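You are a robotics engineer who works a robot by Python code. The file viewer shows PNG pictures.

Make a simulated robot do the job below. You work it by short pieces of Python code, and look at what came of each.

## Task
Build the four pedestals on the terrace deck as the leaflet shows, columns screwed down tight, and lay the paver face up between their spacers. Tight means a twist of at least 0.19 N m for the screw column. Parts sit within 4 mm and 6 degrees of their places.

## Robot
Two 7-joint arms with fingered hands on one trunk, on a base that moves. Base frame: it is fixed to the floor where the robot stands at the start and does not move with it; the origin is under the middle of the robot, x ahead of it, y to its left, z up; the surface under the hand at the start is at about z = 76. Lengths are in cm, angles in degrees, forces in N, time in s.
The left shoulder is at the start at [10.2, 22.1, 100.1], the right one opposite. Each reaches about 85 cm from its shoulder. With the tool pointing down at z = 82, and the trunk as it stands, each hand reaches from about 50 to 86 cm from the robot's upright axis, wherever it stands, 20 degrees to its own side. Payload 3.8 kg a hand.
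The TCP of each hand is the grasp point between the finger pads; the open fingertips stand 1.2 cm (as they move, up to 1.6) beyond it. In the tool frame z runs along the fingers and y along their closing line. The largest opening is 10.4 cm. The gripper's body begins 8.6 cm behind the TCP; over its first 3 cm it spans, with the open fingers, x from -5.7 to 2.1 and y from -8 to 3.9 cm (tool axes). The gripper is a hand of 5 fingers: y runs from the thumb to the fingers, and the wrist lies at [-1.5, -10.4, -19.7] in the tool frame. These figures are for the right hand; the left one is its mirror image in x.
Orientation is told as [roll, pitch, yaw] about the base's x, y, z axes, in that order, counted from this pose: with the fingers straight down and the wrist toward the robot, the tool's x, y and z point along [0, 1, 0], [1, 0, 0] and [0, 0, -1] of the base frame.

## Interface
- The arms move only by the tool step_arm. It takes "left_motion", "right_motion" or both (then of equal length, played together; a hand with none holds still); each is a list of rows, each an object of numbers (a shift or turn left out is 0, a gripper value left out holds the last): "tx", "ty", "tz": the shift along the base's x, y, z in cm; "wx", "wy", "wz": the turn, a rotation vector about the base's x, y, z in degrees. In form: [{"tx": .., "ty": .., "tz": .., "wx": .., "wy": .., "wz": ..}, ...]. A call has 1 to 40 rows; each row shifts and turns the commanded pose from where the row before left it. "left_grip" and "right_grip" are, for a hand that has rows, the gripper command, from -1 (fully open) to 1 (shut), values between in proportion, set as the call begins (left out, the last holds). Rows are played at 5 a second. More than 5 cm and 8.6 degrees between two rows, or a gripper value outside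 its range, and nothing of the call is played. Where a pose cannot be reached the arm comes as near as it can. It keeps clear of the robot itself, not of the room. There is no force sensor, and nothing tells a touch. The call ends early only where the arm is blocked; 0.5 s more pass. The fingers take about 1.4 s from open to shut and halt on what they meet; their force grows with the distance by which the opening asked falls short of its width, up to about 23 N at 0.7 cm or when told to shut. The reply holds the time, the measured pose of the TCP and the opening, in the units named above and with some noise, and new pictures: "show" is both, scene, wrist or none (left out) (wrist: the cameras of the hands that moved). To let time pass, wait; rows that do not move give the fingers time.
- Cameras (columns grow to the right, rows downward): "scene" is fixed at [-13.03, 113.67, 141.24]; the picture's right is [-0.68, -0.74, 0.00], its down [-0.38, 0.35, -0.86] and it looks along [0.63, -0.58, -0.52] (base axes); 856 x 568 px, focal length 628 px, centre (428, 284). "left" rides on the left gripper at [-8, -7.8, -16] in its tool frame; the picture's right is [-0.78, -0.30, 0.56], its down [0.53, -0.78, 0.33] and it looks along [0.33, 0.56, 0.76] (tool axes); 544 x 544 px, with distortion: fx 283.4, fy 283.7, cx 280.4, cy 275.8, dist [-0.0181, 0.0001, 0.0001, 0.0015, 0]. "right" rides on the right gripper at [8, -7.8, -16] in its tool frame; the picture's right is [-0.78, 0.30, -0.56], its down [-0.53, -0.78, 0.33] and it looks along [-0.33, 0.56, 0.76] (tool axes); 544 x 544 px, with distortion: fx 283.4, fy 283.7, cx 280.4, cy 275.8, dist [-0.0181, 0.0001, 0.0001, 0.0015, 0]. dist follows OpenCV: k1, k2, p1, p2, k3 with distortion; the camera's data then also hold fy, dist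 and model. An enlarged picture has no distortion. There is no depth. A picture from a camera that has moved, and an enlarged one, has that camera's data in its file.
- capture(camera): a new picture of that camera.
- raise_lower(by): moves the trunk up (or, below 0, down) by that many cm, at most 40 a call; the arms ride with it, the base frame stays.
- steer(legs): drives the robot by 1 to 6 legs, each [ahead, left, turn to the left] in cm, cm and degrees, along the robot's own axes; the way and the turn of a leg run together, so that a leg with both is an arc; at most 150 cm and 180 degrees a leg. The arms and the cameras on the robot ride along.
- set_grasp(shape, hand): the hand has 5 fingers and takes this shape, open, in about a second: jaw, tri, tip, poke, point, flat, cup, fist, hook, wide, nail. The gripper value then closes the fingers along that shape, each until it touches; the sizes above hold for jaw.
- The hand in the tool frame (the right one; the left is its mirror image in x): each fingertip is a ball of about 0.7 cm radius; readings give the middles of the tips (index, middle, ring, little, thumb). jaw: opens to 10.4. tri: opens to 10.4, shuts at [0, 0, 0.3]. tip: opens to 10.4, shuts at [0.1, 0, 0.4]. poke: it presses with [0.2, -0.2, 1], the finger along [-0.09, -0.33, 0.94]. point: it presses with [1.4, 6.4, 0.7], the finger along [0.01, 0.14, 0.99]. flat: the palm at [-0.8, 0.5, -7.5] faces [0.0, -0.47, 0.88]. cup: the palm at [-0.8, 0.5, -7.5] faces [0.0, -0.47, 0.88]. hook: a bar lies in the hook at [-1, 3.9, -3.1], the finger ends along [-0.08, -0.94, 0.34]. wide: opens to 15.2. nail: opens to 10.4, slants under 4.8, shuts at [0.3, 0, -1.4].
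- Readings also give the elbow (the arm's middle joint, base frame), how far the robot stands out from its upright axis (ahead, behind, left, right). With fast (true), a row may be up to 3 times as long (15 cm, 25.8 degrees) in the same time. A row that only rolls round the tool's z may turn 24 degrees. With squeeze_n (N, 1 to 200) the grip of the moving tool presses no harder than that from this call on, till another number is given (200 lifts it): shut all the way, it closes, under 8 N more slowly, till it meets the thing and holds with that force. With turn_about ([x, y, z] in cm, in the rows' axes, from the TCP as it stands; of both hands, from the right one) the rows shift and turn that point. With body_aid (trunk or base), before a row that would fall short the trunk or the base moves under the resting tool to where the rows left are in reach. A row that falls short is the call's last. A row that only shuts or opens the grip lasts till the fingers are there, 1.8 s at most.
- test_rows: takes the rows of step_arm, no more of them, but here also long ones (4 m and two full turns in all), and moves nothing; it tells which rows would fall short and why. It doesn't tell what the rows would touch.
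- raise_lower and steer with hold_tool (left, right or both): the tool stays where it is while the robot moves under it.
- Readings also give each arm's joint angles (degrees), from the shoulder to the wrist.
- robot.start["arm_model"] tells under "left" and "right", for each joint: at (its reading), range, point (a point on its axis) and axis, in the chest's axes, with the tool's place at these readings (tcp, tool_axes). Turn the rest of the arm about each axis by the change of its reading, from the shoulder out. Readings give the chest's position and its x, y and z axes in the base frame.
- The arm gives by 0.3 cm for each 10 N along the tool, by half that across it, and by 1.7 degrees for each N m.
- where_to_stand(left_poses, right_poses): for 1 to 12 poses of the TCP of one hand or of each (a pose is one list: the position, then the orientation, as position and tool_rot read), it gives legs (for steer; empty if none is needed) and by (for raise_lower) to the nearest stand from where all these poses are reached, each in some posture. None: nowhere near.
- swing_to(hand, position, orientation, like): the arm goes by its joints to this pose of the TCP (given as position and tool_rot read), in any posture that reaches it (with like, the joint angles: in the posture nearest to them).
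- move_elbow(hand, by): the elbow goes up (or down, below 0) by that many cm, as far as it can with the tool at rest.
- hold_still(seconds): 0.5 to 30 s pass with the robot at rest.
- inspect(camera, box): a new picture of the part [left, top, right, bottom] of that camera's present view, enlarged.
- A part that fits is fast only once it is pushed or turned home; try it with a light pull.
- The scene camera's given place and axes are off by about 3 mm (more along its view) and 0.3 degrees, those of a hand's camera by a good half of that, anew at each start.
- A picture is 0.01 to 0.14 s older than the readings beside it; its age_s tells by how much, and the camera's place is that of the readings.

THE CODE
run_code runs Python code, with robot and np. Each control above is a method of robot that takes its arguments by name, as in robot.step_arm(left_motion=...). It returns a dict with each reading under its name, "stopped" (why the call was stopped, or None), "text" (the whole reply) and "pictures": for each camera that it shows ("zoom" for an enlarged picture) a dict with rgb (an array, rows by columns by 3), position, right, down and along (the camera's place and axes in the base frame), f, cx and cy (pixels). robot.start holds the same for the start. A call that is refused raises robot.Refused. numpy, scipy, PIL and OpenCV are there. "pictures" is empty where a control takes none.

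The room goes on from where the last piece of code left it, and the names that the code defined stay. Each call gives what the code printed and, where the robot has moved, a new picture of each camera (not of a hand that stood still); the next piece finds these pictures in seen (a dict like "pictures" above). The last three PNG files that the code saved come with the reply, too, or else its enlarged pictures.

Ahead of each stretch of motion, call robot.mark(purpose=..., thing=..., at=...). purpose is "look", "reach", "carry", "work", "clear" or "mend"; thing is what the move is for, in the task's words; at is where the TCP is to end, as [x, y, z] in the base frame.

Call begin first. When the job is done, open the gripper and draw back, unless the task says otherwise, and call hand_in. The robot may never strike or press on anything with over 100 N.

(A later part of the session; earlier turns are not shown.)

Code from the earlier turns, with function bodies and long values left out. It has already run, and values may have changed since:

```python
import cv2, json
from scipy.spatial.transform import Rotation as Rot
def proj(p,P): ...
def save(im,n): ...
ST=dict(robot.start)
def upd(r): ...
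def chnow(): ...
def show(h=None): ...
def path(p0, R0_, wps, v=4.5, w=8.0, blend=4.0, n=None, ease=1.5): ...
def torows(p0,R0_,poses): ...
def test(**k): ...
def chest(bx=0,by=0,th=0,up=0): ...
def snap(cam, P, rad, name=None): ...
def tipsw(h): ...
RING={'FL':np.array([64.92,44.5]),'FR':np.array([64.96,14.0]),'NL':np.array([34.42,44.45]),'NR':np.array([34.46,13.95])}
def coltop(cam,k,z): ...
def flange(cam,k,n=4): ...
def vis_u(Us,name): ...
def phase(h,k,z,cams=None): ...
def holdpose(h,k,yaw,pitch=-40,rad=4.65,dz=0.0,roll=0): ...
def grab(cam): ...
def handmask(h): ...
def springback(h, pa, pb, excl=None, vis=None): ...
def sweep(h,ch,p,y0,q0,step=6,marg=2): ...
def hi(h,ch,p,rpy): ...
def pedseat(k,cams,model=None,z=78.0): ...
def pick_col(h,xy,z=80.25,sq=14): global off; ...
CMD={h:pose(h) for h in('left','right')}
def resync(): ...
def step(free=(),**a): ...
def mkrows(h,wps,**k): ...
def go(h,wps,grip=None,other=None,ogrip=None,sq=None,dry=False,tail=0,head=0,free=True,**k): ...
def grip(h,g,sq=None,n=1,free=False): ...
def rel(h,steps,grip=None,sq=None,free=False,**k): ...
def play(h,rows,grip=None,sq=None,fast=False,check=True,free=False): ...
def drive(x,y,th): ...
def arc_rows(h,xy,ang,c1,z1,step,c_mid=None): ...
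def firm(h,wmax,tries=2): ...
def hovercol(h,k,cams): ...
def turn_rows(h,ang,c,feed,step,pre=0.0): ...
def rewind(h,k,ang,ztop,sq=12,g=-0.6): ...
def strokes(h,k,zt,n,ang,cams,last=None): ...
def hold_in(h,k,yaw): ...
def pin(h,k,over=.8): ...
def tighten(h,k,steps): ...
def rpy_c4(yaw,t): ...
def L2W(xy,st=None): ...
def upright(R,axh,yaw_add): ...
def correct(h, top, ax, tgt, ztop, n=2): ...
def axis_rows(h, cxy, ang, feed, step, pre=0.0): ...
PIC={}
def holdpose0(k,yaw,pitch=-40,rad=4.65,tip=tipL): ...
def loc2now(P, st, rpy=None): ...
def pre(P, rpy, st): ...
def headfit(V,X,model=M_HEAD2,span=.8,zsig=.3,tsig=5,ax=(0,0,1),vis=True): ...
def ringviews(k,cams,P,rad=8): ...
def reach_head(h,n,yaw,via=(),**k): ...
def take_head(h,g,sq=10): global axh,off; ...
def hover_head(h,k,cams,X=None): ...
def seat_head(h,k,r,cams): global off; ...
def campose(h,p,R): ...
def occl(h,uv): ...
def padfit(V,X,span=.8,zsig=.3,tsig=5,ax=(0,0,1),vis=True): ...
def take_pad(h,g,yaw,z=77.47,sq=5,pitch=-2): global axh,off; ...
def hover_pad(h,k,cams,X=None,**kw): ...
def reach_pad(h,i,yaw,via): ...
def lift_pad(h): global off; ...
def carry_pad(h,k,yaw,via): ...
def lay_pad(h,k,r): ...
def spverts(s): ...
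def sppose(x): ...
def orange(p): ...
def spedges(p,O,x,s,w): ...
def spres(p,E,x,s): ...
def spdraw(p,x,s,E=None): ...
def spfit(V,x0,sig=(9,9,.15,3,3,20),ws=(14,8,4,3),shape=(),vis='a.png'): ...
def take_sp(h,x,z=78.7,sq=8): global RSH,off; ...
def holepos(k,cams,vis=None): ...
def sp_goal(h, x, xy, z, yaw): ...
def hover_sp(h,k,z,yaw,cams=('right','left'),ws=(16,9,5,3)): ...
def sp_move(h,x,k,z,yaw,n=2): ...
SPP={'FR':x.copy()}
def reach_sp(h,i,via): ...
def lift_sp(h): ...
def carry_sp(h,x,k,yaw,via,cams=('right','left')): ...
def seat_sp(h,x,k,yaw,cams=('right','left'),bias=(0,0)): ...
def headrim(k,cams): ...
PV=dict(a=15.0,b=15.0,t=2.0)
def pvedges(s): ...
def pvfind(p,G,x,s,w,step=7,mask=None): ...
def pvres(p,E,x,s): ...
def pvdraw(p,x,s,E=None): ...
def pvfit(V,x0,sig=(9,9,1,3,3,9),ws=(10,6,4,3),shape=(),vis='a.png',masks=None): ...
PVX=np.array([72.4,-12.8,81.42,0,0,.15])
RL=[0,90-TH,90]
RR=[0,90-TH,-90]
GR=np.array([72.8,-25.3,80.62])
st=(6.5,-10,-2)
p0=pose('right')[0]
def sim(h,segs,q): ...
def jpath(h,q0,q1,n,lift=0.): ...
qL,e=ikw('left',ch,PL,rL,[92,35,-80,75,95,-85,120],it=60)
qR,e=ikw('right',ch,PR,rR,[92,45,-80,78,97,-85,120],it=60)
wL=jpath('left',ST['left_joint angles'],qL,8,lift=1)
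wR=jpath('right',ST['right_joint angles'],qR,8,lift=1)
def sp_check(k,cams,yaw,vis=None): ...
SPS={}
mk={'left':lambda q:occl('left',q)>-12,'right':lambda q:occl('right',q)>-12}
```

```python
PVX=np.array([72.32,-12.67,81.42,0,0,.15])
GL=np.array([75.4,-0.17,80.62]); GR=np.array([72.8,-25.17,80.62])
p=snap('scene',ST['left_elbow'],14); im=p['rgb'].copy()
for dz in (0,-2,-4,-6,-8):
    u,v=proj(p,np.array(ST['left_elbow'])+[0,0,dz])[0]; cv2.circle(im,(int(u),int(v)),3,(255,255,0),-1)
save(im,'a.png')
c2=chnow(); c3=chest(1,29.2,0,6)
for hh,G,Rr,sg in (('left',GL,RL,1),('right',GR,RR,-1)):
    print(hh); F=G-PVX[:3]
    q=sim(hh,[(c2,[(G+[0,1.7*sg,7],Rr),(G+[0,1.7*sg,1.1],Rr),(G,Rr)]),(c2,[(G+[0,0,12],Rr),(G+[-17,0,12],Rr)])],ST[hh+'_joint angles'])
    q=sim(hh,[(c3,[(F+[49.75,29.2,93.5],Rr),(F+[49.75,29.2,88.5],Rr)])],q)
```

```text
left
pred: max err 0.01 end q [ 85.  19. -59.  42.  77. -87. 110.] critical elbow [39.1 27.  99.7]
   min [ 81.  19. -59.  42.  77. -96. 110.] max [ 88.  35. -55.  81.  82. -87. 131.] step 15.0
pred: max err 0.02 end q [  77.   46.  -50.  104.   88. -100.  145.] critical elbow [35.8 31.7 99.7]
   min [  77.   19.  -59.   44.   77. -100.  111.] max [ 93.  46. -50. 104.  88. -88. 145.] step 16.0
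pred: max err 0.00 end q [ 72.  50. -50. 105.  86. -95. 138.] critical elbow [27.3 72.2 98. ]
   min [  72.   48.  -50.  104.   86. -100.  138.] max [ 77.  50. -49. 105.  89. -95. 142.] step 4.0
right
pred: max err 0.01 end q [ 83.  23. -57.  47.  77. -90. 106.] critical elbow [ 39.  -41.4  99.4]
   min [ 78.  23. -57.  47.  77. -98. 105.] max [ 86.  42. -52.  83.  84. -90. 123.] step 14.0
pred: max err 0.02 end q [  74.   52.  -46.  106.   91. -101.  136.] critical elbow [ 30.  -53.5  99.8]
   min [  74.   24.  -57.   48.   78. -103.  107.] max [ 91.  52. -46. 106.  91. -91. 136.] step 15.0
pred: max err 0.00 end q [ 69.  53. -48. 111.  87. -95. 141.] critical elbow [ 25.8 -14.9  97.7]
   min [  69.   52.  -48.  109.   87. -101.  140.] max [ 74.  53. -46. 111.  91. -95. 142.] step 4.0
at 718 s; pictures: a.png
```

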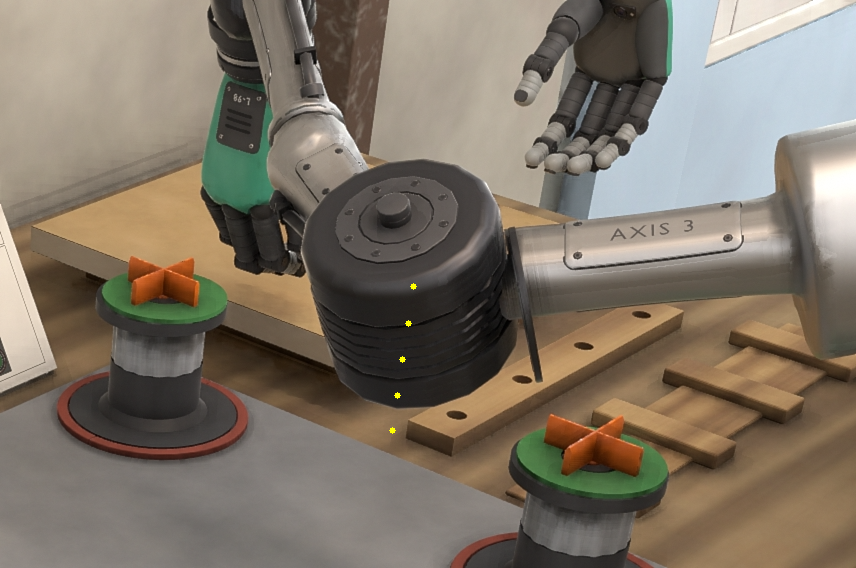

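```python
robot.mark(purpose='reach',thing='paver',at=GL.round(1).tolist())
go('left',[(GL+[-.5,1.0,8],RL),(GL+[0,2,5.5],RL)],other=[(GR+[-.5,-1.5,8],RR),(GR+[0,-2,5.5],RR)],blend=2,v=3); show()
print(tipsw('left'),tipsw('right'))
for c in ('left','right'):
    x,qq,s=pvfit([grab(c)],PVX,sig=(9,9,.02,.05,.05,9),ws=(6,4,3),masks=[mk[c]],vis=None); print(c,x,qq)
snap('scene',[72,8,86],14,'a.png'); snap('right',[72,5,84],14,'b.png');
```

```text
left [75.47, 1.92, 85.96] [0.5, 55.2, 90.4] open 5.48 q [88.4, 22.1, -56.4, 45.9, 77.7, -93.2, 111.4] elbow [42.21, 20.7, 102.01]
right [72.8, -27.16, 85.98] [0.2, 54.8, -89.9] open 5.57 q [86.8, 25.8, -54.8, 49.3, 77.7, -95.5, 106.3] elbow [39.15, -42.34, 101.28]
base [6.14, -8.66, -2.4] chest [9.75, -8.81, 108.34] t 719.8
[[76.09  3.57 82.94]
 [74.31  3.6  82.85]
 [72.67  3.95 83.12]
 [71.25  5.04 83.66]
 [75.59 -0.39 88.65]] [[ 73.44 -28.8   82.86]
 [ 71.72 -28.77  82.92]
 [ 69.98 -29.2   83.06]
 [ 68.5  -30.44  83.66]
 [ 72.85 -24.86  88.81]]
left [ 72.34 -12.67  81.42  -0.    -0.     0.16] (0.14, [123])
right [ 72.38 -12.62  81.47   0.    -0.     0.15] (0.2, [127])
at 720 s; pictures: scene, right, left, a.png, b.png
```

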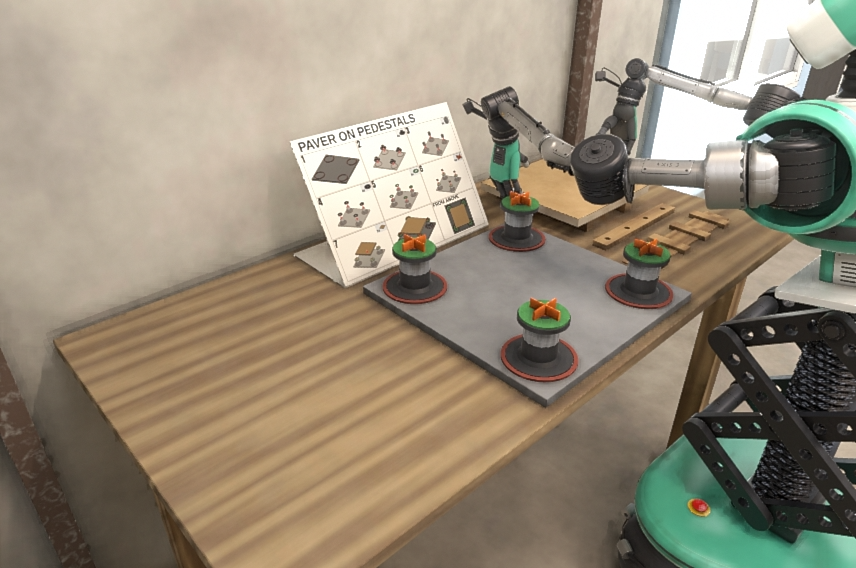

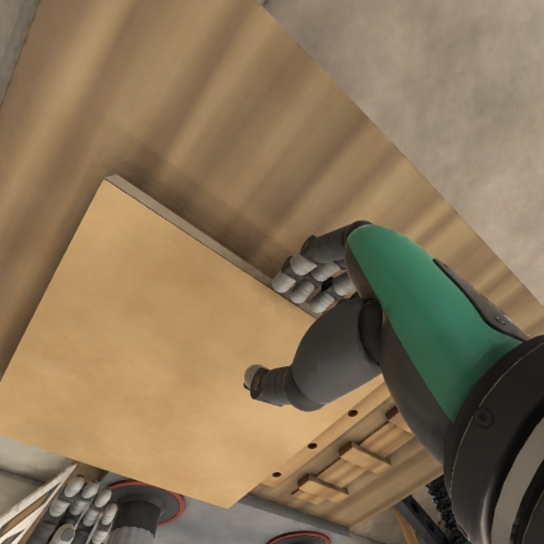

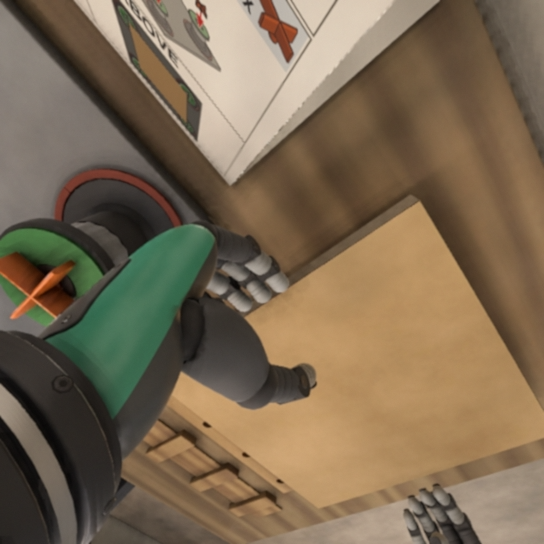

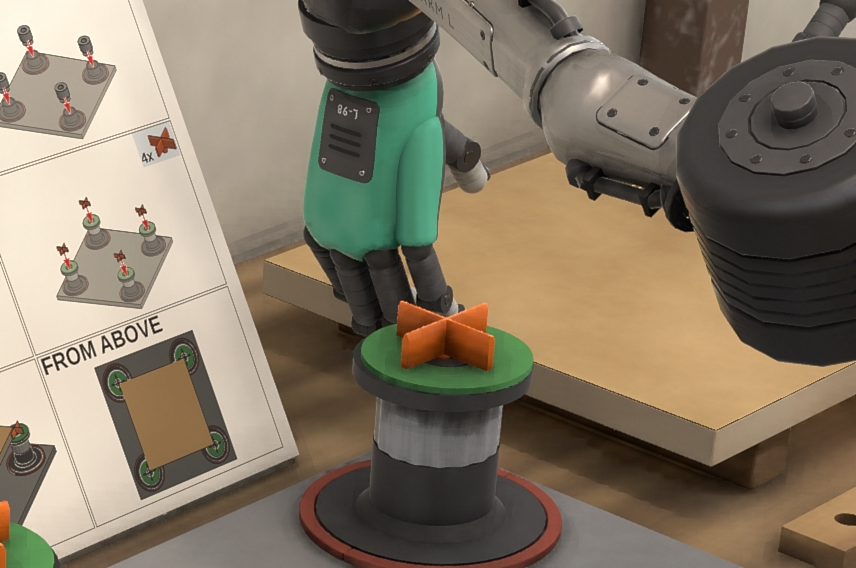

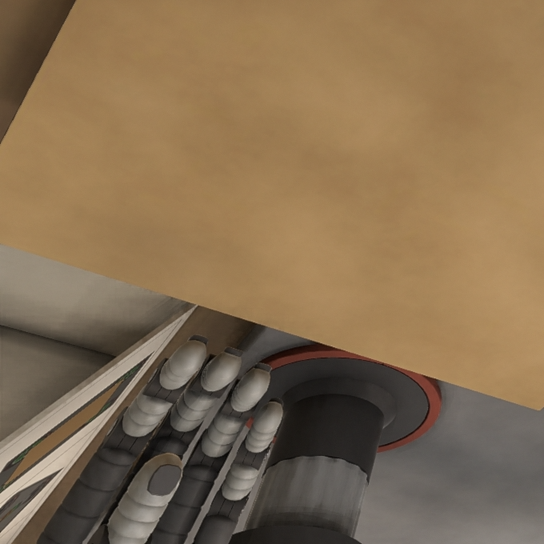

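```python
def appr(G,Rr,sg): return [(G+[0,1.95*sg,1.9],Rr),(G+[0,1.4*sg,.35],Rr),(G,Rr)]
go('left',appr(GL,RL,1),other=appr(GR,RR,-1),blend=.7,v=1.3); show()
print(tipsw('left'),tipsw('right'))
for c in ('left','right'):
    x,qq,s=pvfit([grab(c)],PVX,sig=(9,9,.02,.05,.05,9),ws=(6,4,3),masks=[mk[c]],vis=None); print(c,x,qq)
snap('scene',[72,6,83],11,'a.png');
```

```text
left [75.44, -0.2, 80.49] [0.5, 55.2, 90.4] open 5.48 q [84.1, 18.7, -56.9, 43.0, 75.5, -87.8, 110.5] elbow [42.35, 19.04, 99.67]
right [72.74, -25.21, 80.45] [0.2, 54.8, -89.9] open 5.57 q [81.9, 23.4, -55.3, 48.4, 75.5, -90.2, 106.1] elbow [39.08, -41.63, 99.03]
base [6.14, -8.66, -2.4] chest [9.89, -8.86, 108.31] t 721.4
[[76.06  1.45 77.47]
 [74.28  1.48 77.38]
 [72.64  1.83 77.65]
 [71.22  2.92 78.19]
 [75.56 -2.51 83.18]] [[ 73.38 -26.85  77.33]
 [ 71.66 -26.82  77.39]
 [ 69.92 -27.25  77.53]
 [ 68.44 -28.49  78.13]
 [ 72.79 -22.91  83.28]]
left [ 72.19 -12.74  81.42   0.01  -0.     0.16] (0.38, [107])
right [ 72.19 -12.77  81.73  -0.57  -0.     0.13] (0.26, [120])
at 721 s; pictures: scene, right, left, a.png
```

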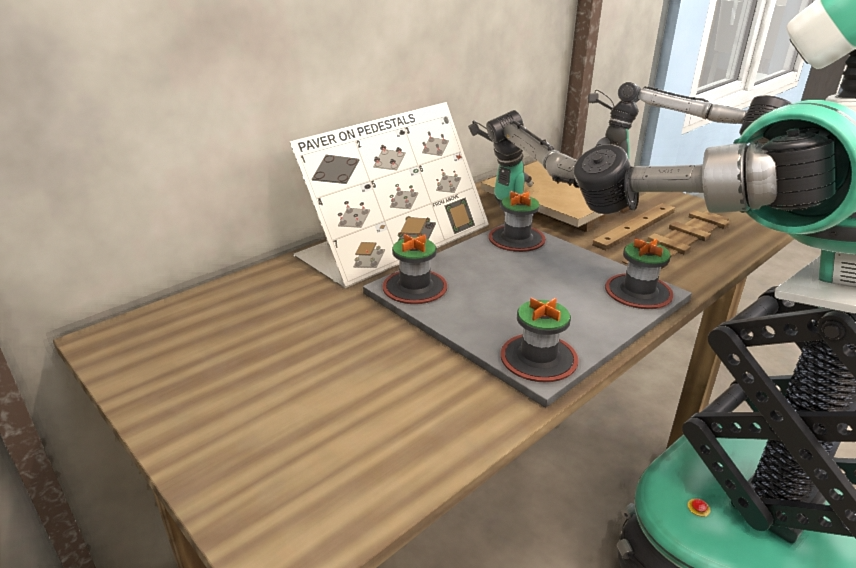

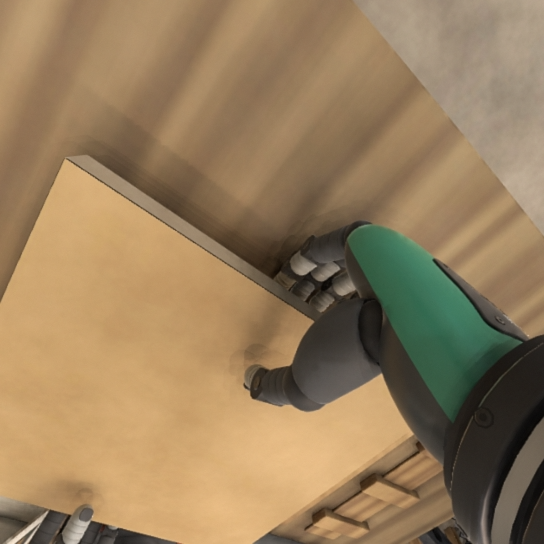

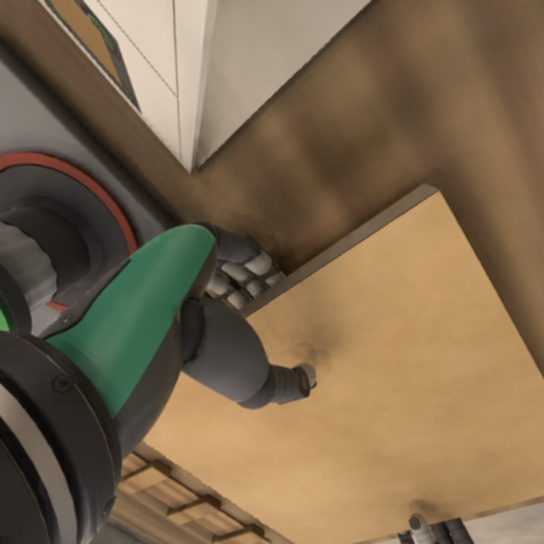

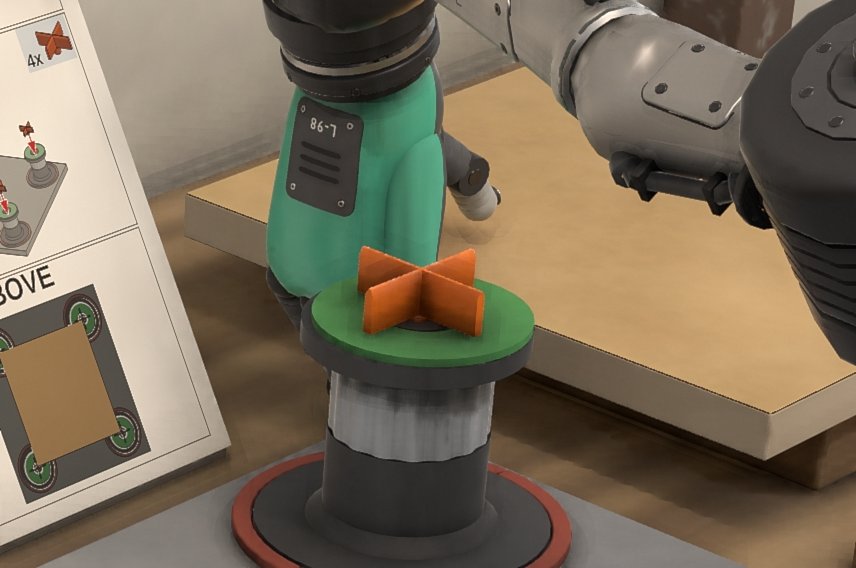

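```python
show()
print(CMD)
```

```text
left [75.44, -0.2, 80.49] [0.5, 55.2, 90.4] open 5.48 q [84.1, 18.7, -56.9, 43.0, 75.5, -87.8, 110.5] elbow [42.35, 19.04, 99.67]
right [72.74, -25.21, 80.45] [0.2, 54.8, -89.9] open 5.57 q [81.9, 23.4, -55.3, 48.4, 75.5, -90.2, 106.1] elbow [39.08, -41.63, 99.03]
base [6.14, -8.66, -2.4] chest [9.89, -8.86, 108.31] t 721.4
{'left': (array([75.41, -0.18, 80.58]), array([[-1.  , -0.  , -0.  ],
       [ 0.  ,  0.57, -0.82],
       [ 0.  , -0.82, -0.57]])), 'right': (array([ 72.78, -25.18,  80.57]), array([[ 1.  ,  0.  ,  0.  ],
       [-0.  , -0.57,  0.82],
       [ 0.  , -0.82, -0.57]]))}
at 721 s; pictures: none, as the robot has not moved
```

```python
S=grab('scene'); L=grab('left'); R_=grab('right')
save(S['rgb'],'a.png'); save(np.hstack([L['rgb'],R_['rgb']]),'b.png')
z=snap('scene',(72.3,-12.7,81),22); save(z['rgb'],'c.png')
print(PVX,PV)
```

```text
[ 72.32 -12.67  81.42   0.     0.     0.15] {'a': 14.9, 'b': 14.9, 't': 2.0}
at 721 s; pictures: a.png, b.png, c.png
```

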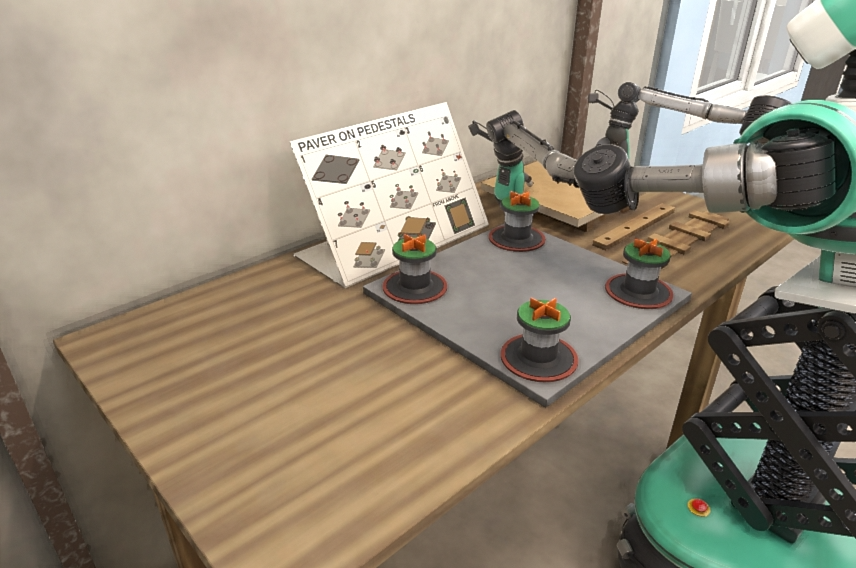

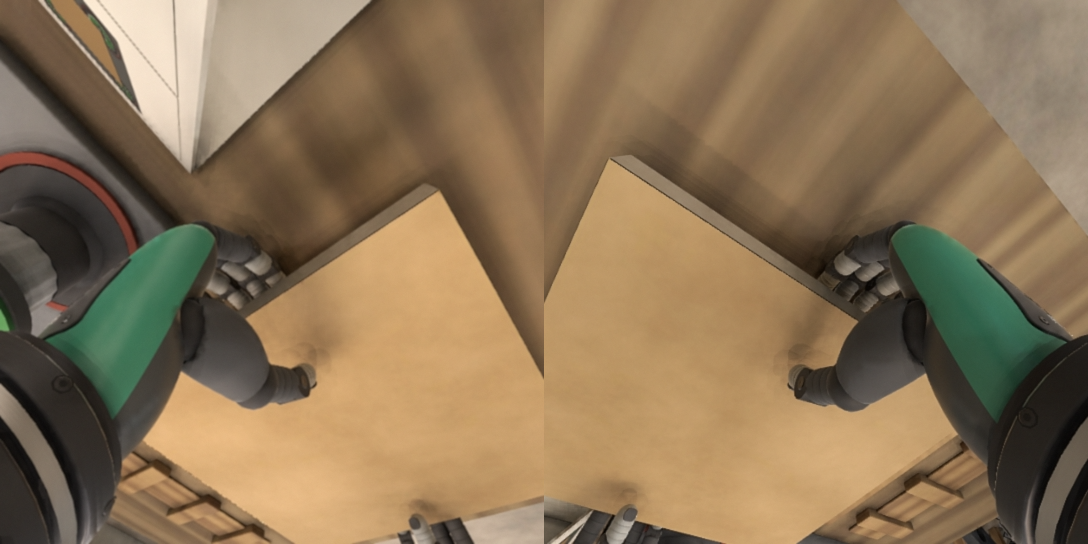

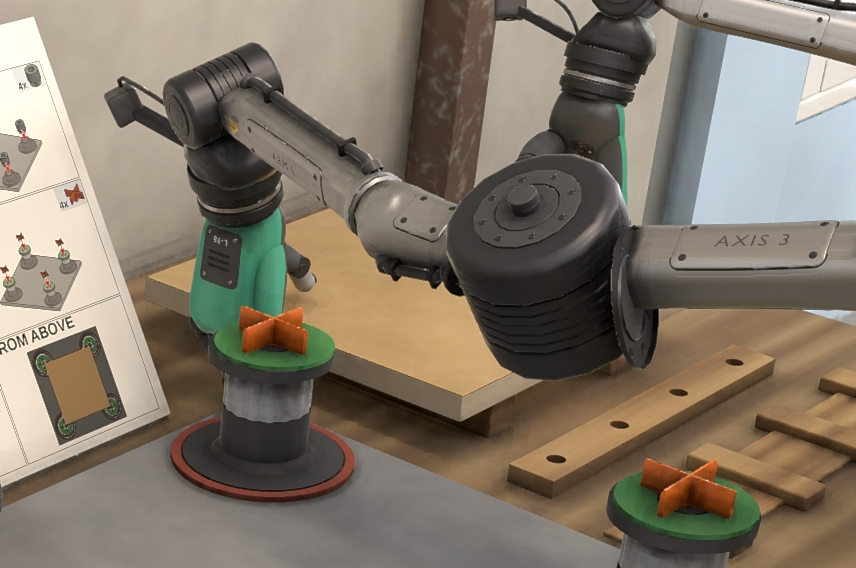

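```python
robot.mark(purpose='reach',thing='paver',at=[75.4,-0.2,80.6])
r=step(left_motion=[{'tx':0}],right_motion=[{'tx':0}],left_grip=1,right_grip=1,squeeze_n=200)
print(r['text']); show()
```

```text
clock: 724.3
left_position: [75.48, -0.19, 80.47]
left_tool_rot: [-0.2, 55.9, 89.9]
left_opening: 2.04
left_shape: jaw
left_fingertips: [[-0.53, 1.46, 0.27], [0.99, 1.55, 0.43], [2.86, 1.84, 0.02], [4.34, 2.73, -1.26], [0.03, -1.9, 0.23]]
left_joint angles: [83.6, 19.3, -56.4, 43.7, 75.8, -87.3, 110.2]
left_elbow: [42.23, 19.27, 99.4]
right_position: [72.92, -25.25, 80.43]
right_tool_rot: [0.0, 55.5, -90.0]
right_opening: 1.86
right_shape: jaw
right_fingertips: [[0.59, 1.52, 0.34], [-1.15, 1.39, 0.35], [-2.75, 1.61, 0.04], [-4.3, 2.53, -1.15], [-0.02, -2.07, 0.27]]
right_joint angles: [81.9, 23.3, -55.0, 47.8, 75.9, -90.1, 105.5]
right_elbow: [38.97, -41.26, 98.76]
left joints allow a turn about the tool's z of: [150.0, -10.0]
right joints allow a turn about the tool's z of: [10.0, -140.0]
trunk travel left (down, up): [-16.1, 29.5]
robot x, y, heading: [6.14, -8.66, -2.4]
stands out: [71.6, 38.1, 36.9, 39.0]
chest position: [9.94, -8.88, 108.31]
chest axes: [[0.973, -0.0386, -0.2276], [0.0397, 0.9992, 0.0002], [0.2274, -0.0093, 0.9738]]
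left [75.48, -0.19, 80.47] [-0.2, 55.9, 89.9] open 2.04 q [83.6, 19.3, -56.4, 43.7, 75.8, -87.3, 110.2] elbow [42.23, 19.27, 99.4]
right [72.92, -25.25, 80.43] [0.0, 55.5, -90.0] open 1.86 q [81.9, 23.3, -55.0, 47.8, 75.9, -90.1, 105.5] elbow [38.97, -41.26, 98.76]
base [6.14, -8.66, -2.4] chest [9.94, -8.88, 108.31] t 724.3
at 724 s; pictures: scene, right, left
```

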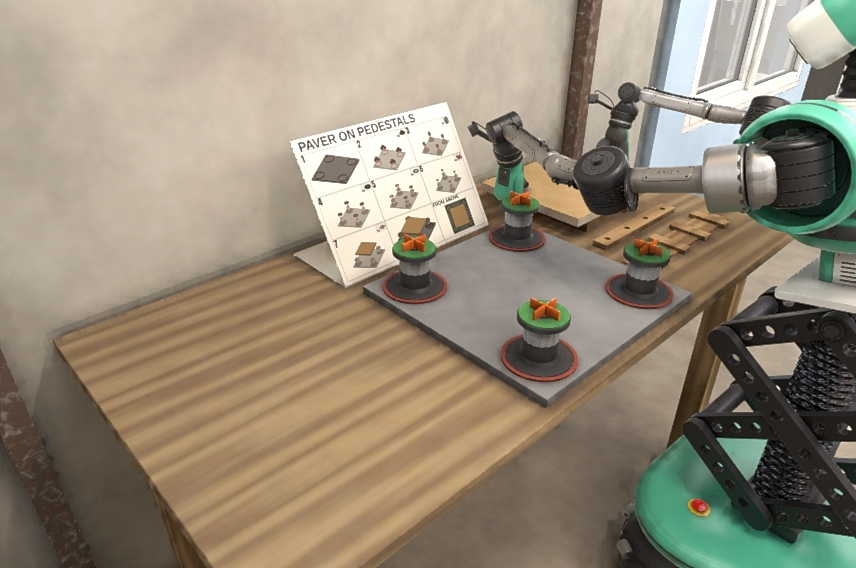

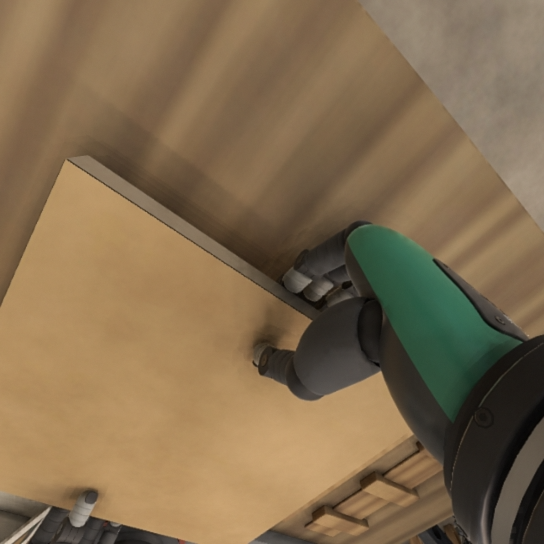

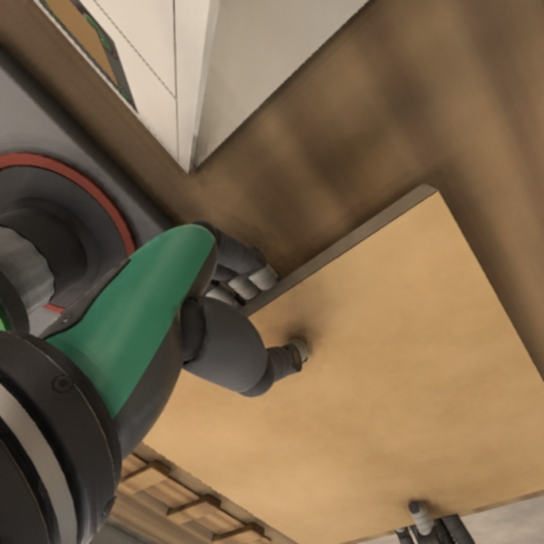

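```python
for h in ('left','right'): print(h, np.round(tipsw(h),2))
V=[grab('left'),grab('right'),snap('scene',(72.3,-12.7,81),22)]
x,q,s=pvfit(V,PVX,masks=[mk['left'],mk['right'],None]); print(np.round(x,2),q)
X0=x.copy()
for i,c in enumerate(('left','right')):
    xx,q,s=pvfit([V[i]],PVX,masks=[mk[c]],vis=None); print(c,np.round(xx,2),q)
```

```text
left [[76.01  0.41 79.11]
 [74.49  0.32 78.94]
 [72.62  0.82 78.93]
 [71.14  2.38 78.91]
 [75.45 -1.45 81.91]]
right [[ 73.51 -25.83  78.98]
 [ 71.77 -25.75  79.09]
 [ 70.17 -26.13  79.08]
 [ 68.62 -27.63  79.  ]
 [ 72.9  -23.86  81.98]]
[ 72.13 -12.62  81.72  -0.53   0.16  -0.43] (0.64, [97, 123, 157])
left [ 72.14 -12.53  81.77   0.11  -1.39   0.22] (0.26, [109])
right [ 71.99 -12.7   81.73  -0.66  -0.19  -0.14] (0.24, [123])
at 724 s; pictures: a.png
```

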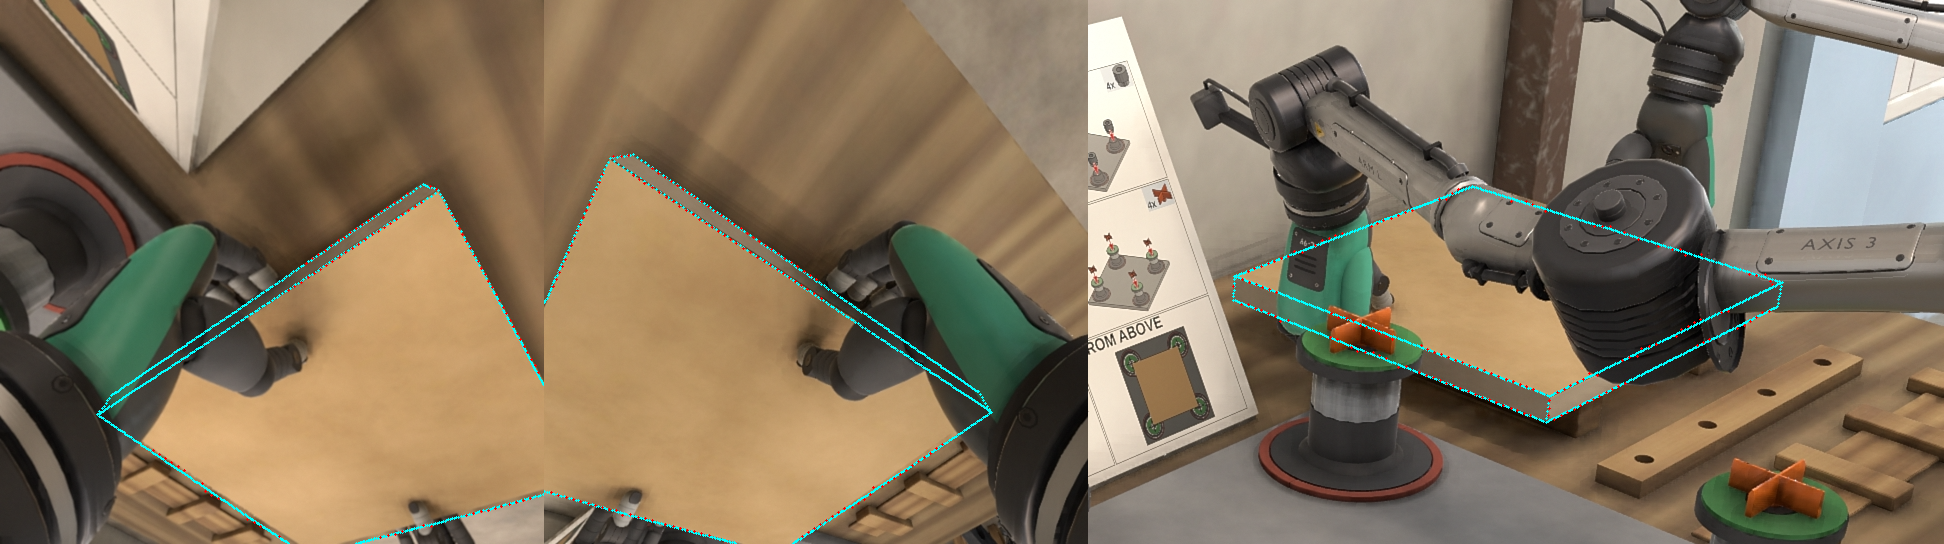

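```python
robot.mark(purpose='carry',thing='paver',at=[75.4,-0.2,83.1])
def both(steps,**k):
    rows=[dict(zip(('tx','ty','tz'),[round(float(x),4) for x in s])) for s in steps]
    assert test(left_motion=rows,right_motion=rows)
    return step(left_motion=rows,right_motion=rows,**k)
r=both([(0,0,.3),(0,0,.6),(0,0,.8),(0,0,.5),(0,0,.3)])
print(r['stopped']); show()
for h in ('left','right'): print(h, np.round(tipsw(h),2))
V=[grab('left'),grab('right'),snap('scene',(72.3,-12.7,83),22)]
x,q,s=pvfit(V,X0+[0,0,2.2,0,0,0],masks=[mk['left'],mk['right'],None]); print(np.round(x,2),q)
X1=x.copy()
```

```text
None
left [75.48, -0.19, 83.17] [0.4, 55.9, 90.5] open 1.94 q [84.9, 20.7, -55.3, 47.5, 75.9, -90.5, 112.9] elbow [42.35, 20.13, 100.01]
right [72.68, -25.16, 82.77] [-0.1, 55.3, -90.1] open 1.86 q [82.8, 25.1, -53.8, 52.3, 76.2, -92.9, 108.3] elbow [38.82, -42.44, 99.67]
base [6.14, -8.66, -2.4] chest [10.26, -8.8, 108.34] t 726.5
left [[76.17  0.56 81.29]
 [74.39  0.39 81.41]
 [72.66  1.04 81.24]
 [71.16  2.54 81.29]
 [75.39 -1.26 84.36]]
right [[ 73.26 -25.8   81.18]
 [ 71.64 -25.77  81.11]
 [ 70.06 -26.12  80.99]
 [ 68.36 -27.82  80.97]
 [ 72.6  -24.    84.08]]
[ 72.02 -12.59  83.65   0.12  -3.78  -0.  ] (0.44, [120, 133, 151])
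at 727 s; pictures: scene, right, left, a.png
```

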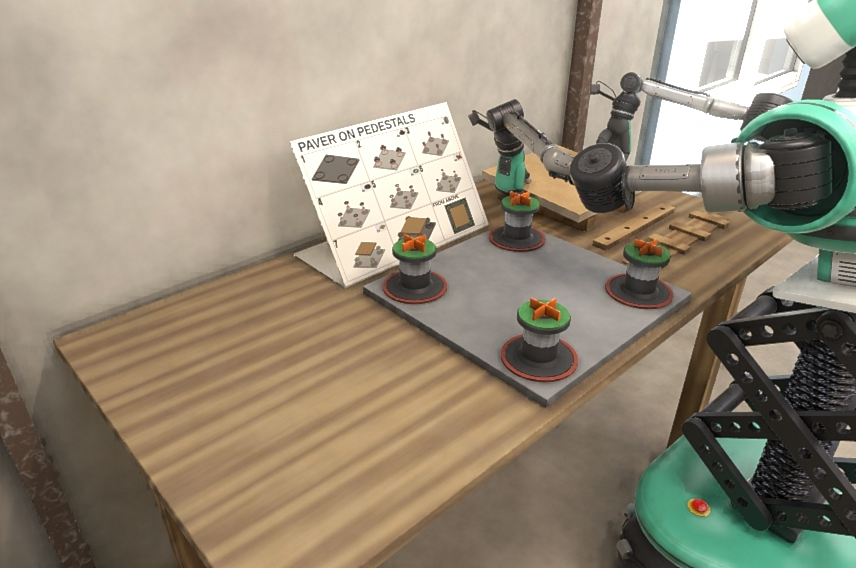

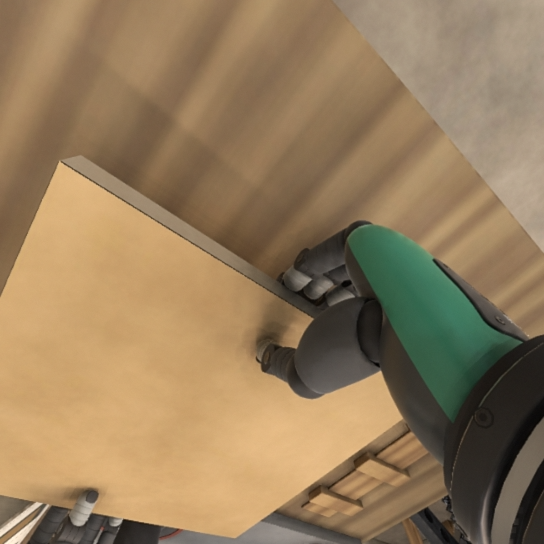

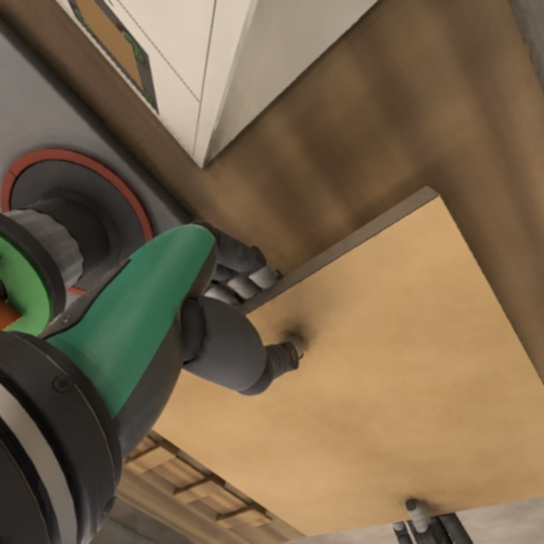

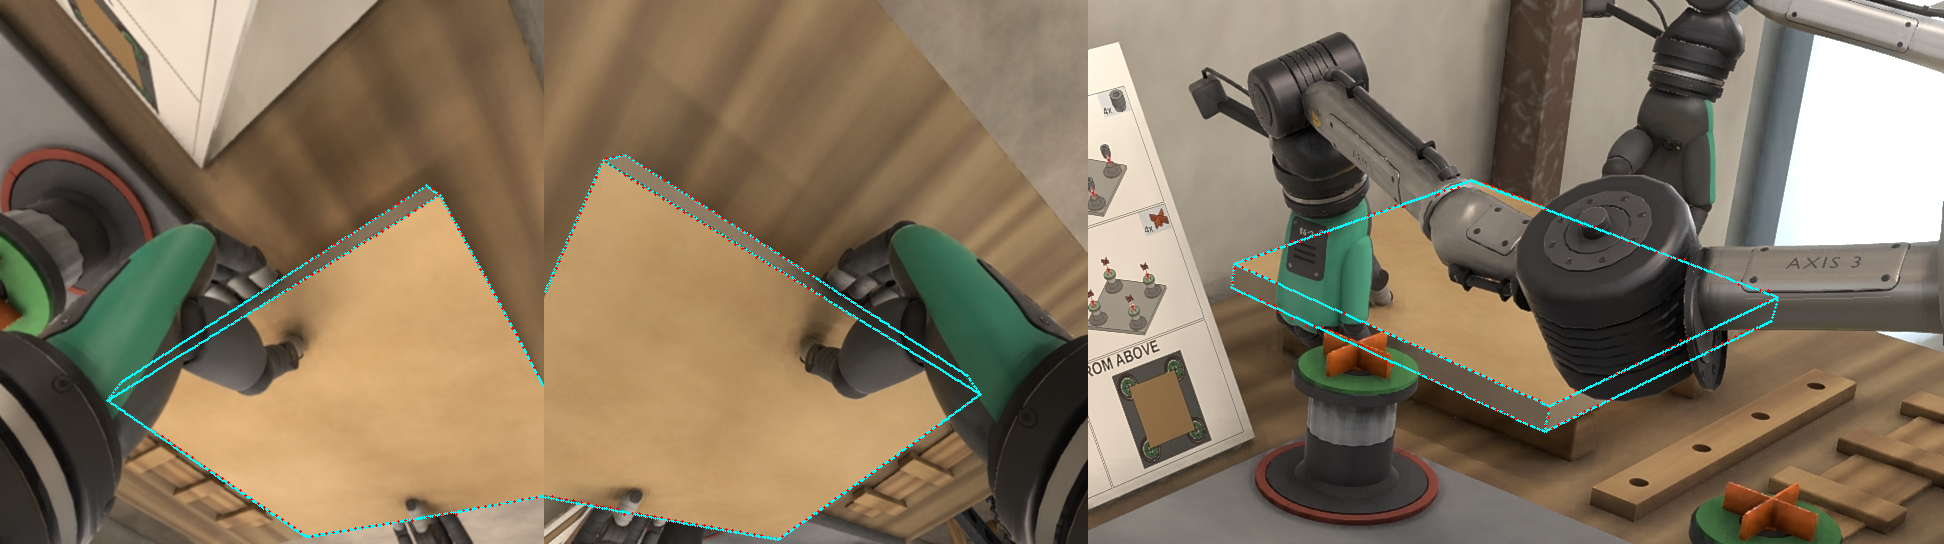

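```python
import time
def pvmeas(x0,cams=('left','right','scene'),vis='a.png',rad=22):
    V=[grab(c) if c!='scene' else snap('scene',(x0[0],x0[1],x0[2]-1),rad) for c in cams]
    x,q,s=pvfit(V,x0,masks=[mk.get(c) if c!='scene' else None for c in cams],vis=vis)
    return x,q,V
for i in range(3):
    x,q,V=pvmeas(X1,vis=None); r=upd(robot.capture(camera='left')); print(np.round(x,2),q,r.get('clock'))
    time.sleep(1.0)
print(ST['left_fingertips'],ST['right_fingertips'])
```

```text
[ 72.01 -12.59  83.65   0.15  -3.81  -0.01] (0.47, [121, 133, 159]) None
[ 72.01 -12.59  83.65   0.15  -3.81  -0.01] (0.47, [121, 133, 158]) None
[ 72.01 -12.59  83.65   0.15  -3.81  -0.01] (0.48, [121, 133, 160]) None
[[-0.7, 1.97, 0.43], [1.08, 1.79, 0.51], [2.81, 2.3, 0.06], [4.3, 3.11, -1.21], [0.1, -1.58, 0.22]] [[0.58, 1.67, 0.38], [-1.04, 1.71, 0.44], [-2.62, 2.01, 0.22], [-4.32, 3.0, -1.16], [-0.08, -1.74, 0.21]]
at 727 s; pictures: 2025_zoom.png, 2030_zoom.png, 2035_zoom.png
```

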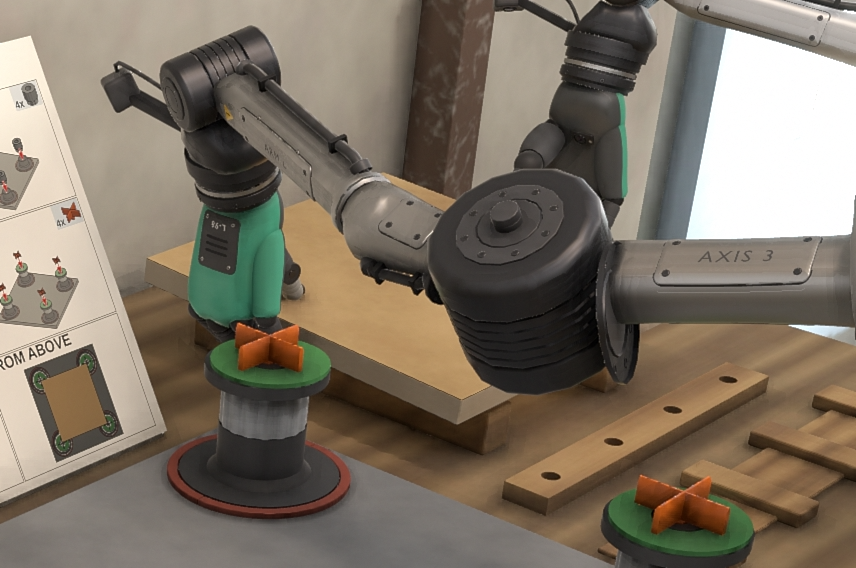

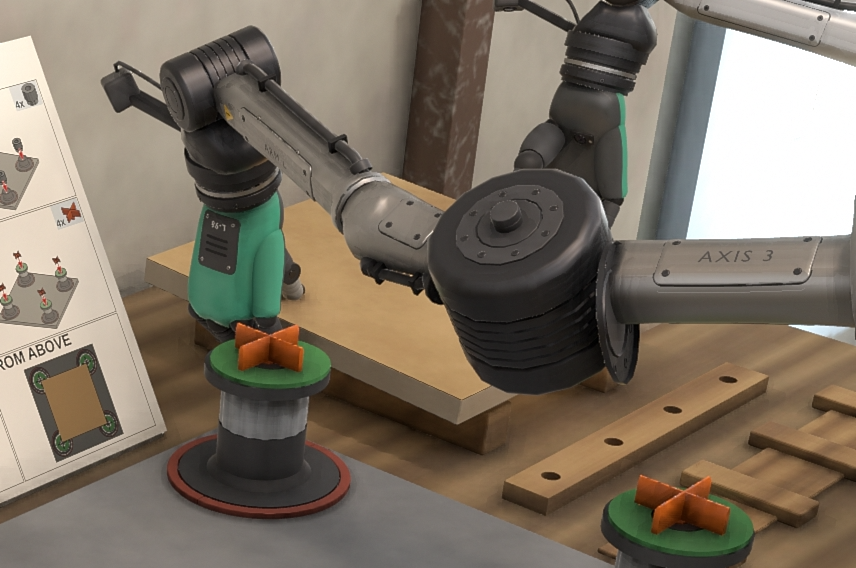

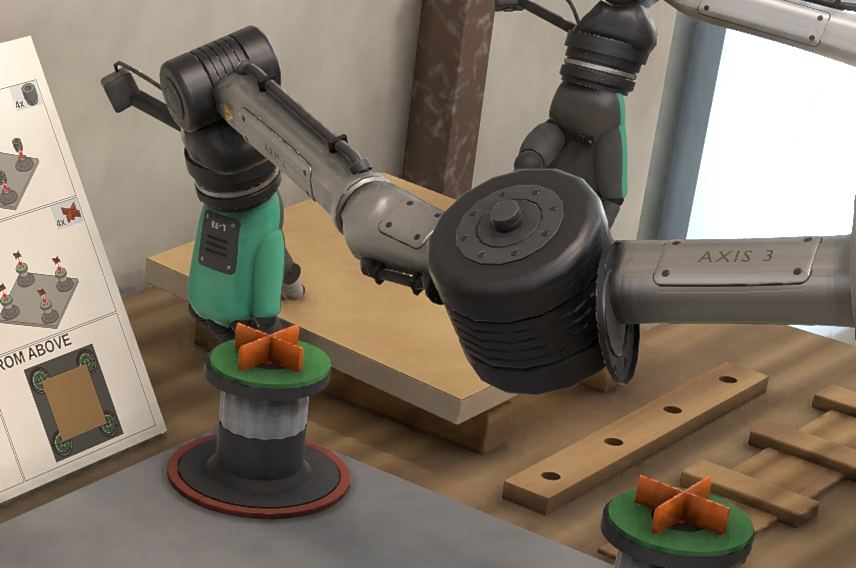

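```python
r=upd(robot.hold_still(seconds=2))
x,q,V=pvmeas(X1); print(np.round(x,2),q); show(); print(ST['left_fingertips'],ST['right_fingertips'])
X2=x.copy()
```

```text
[ 72.13 -12.62  83.44  -0.03  -3.64   0.18] (0.67, [119, 133, 156])
left [75.32, -0.2, 82.85] [0.5, 55.9, 90.6] open 1.94 q [84.8, 20.7, -55.3, 47.6, 75.9, -90.4, 112.9] elbow [42.12, 20.06, 100.17]
right [72.73, -25.1, 82.91] [-0.2, 55.3, -90.2] open 1.86 q [82.8, 25.0, -53.8, 52.2, 76.2, -92.9, 108.2] elbow [38.91, -42.3, 99.44]
base [6.14, -8.66, -2.4] chest [10.3, -8.79, 108.33] t 728.5
[[-0.7, 1.97, 0.43], [1.08, 1.79, 0.51], [2.81, 2.3, 0.06], [4.3, 3.11, -1.21], [0.1, -1.58, 0.22]] [[0.58, 1.67, 0.38], [-1.04, 1.71, 0.44], [-2.62, 2.01, 0.22], [-4.32, 3.0, -1.16], [-0.08, -1.74, 0.21]]
at 729 s; pictures: scene, a.png
```

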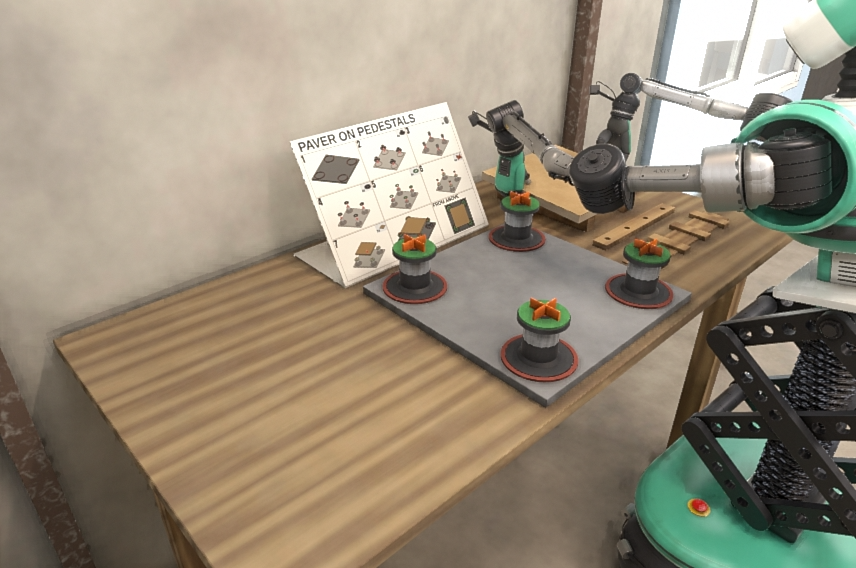

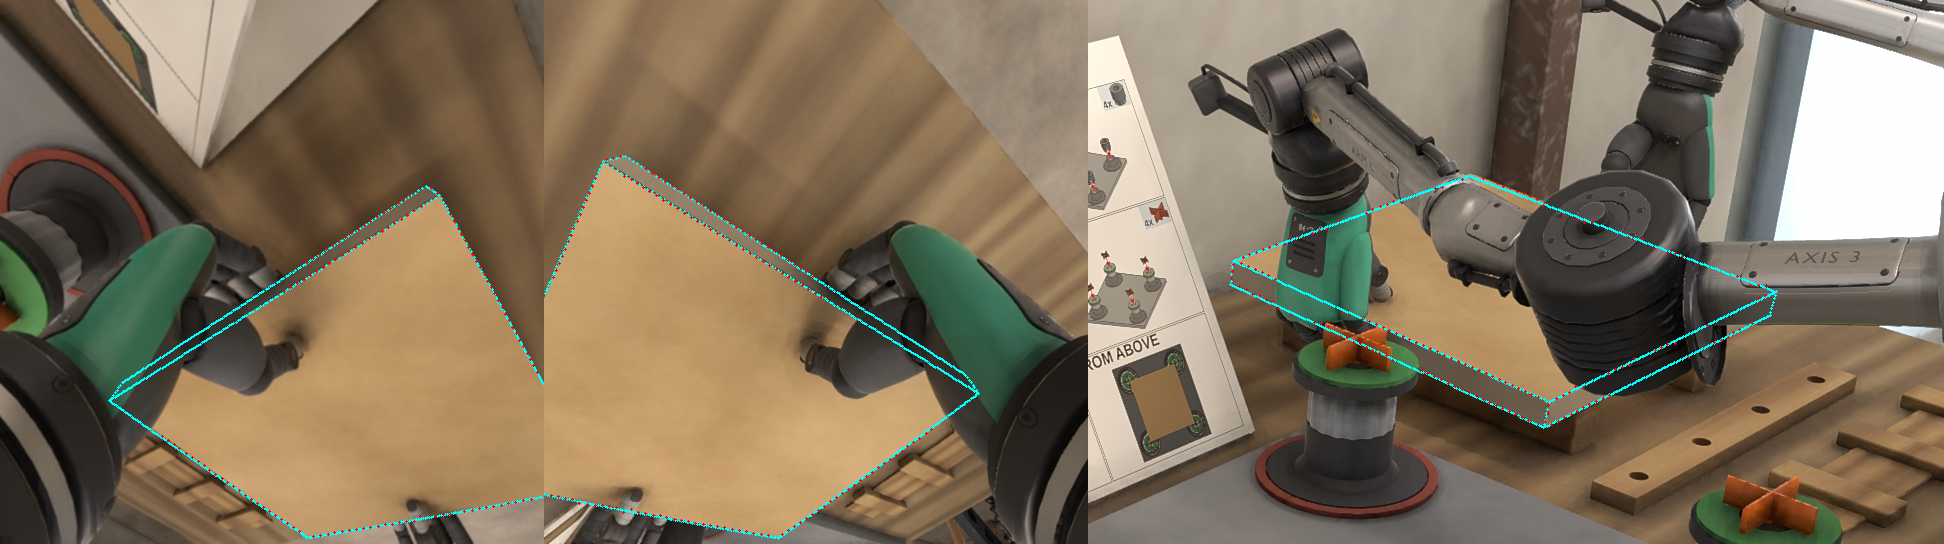

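```python
def rigid(P0,wps,**k):
    # wps: (shift of the point P0, rotvec deg) cumulative from now; both hands ride rigidly
    P0=np.array(P0,float)
    ps=path(P0,np.eye(3),[(P0+np.array(d,float),Rot.from_rotvec(np.radians(w)).as_matrix()) for d,w in wps],**k)
    a={}
    for h in ('left','right'):
        p,R=CMD[h]; a[h+'_motion']=torows(p,R,[(P+Q@(p-P0),Q@R) for P,Q in ps])
    return a
a=rigid((72.1,-12.6,82.5),[((0,0,10.5),(0,3.7,0)),((-17,0,10.5),(0,3.7,0))],v=2.2,blend=2.0,ease=2.5)
print(len(a['left_motion']),test(**a))
print([j['range'] for j in robot.start['arm_model']['left']['joints']] if 'joints' in robot.start['arm_model']['left'] else robot.start['arm_model']['left'])
```

```text
15 True
{'at': [49.58, 62.92, 20.64, 121.08, 72.11, -114.35, 20.72], 'range': [[-66.0, 170.0], [-23.0, 147.0], [-147.0, 147.0], [2.0, 144.0], [-164.0, 164.0], [-115.0, 115.0], [-172.0, 172.0]], 'point': [[3.96, 15.2, 0.02], [3.96, 22.1, 0.02], [6.99, 29.9, -2.57], [15.17, 48.58, -5.88], [18.03, 47.7, 4.6], [21.06, 40.51, 25.49], [25.61, 40.51, 22.41]], 'axis': [[0.0, -1.0, -0.0001], [0.6481, 0.0, 0.7616], [-0.3466, -0.8904, 0.2949], [0.863, -0.4259, -0.2715], [-0.1357, 0.3223, -0.9369], [-0.1979, -0.9354, -0.2931], [-0.8285, -0.0002, 0.56]], 'slides': [False, False, False, False, False, False, False], 'tcp': [37.34, 39.01, 10.23], 'tool_axes': [[-0.0002, 1.0, 0.0], [0.9458, 0.0002, 0.3247], [0.3247, 0.0001, -0.9458]]}
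at 729 s; pictures: scene
```

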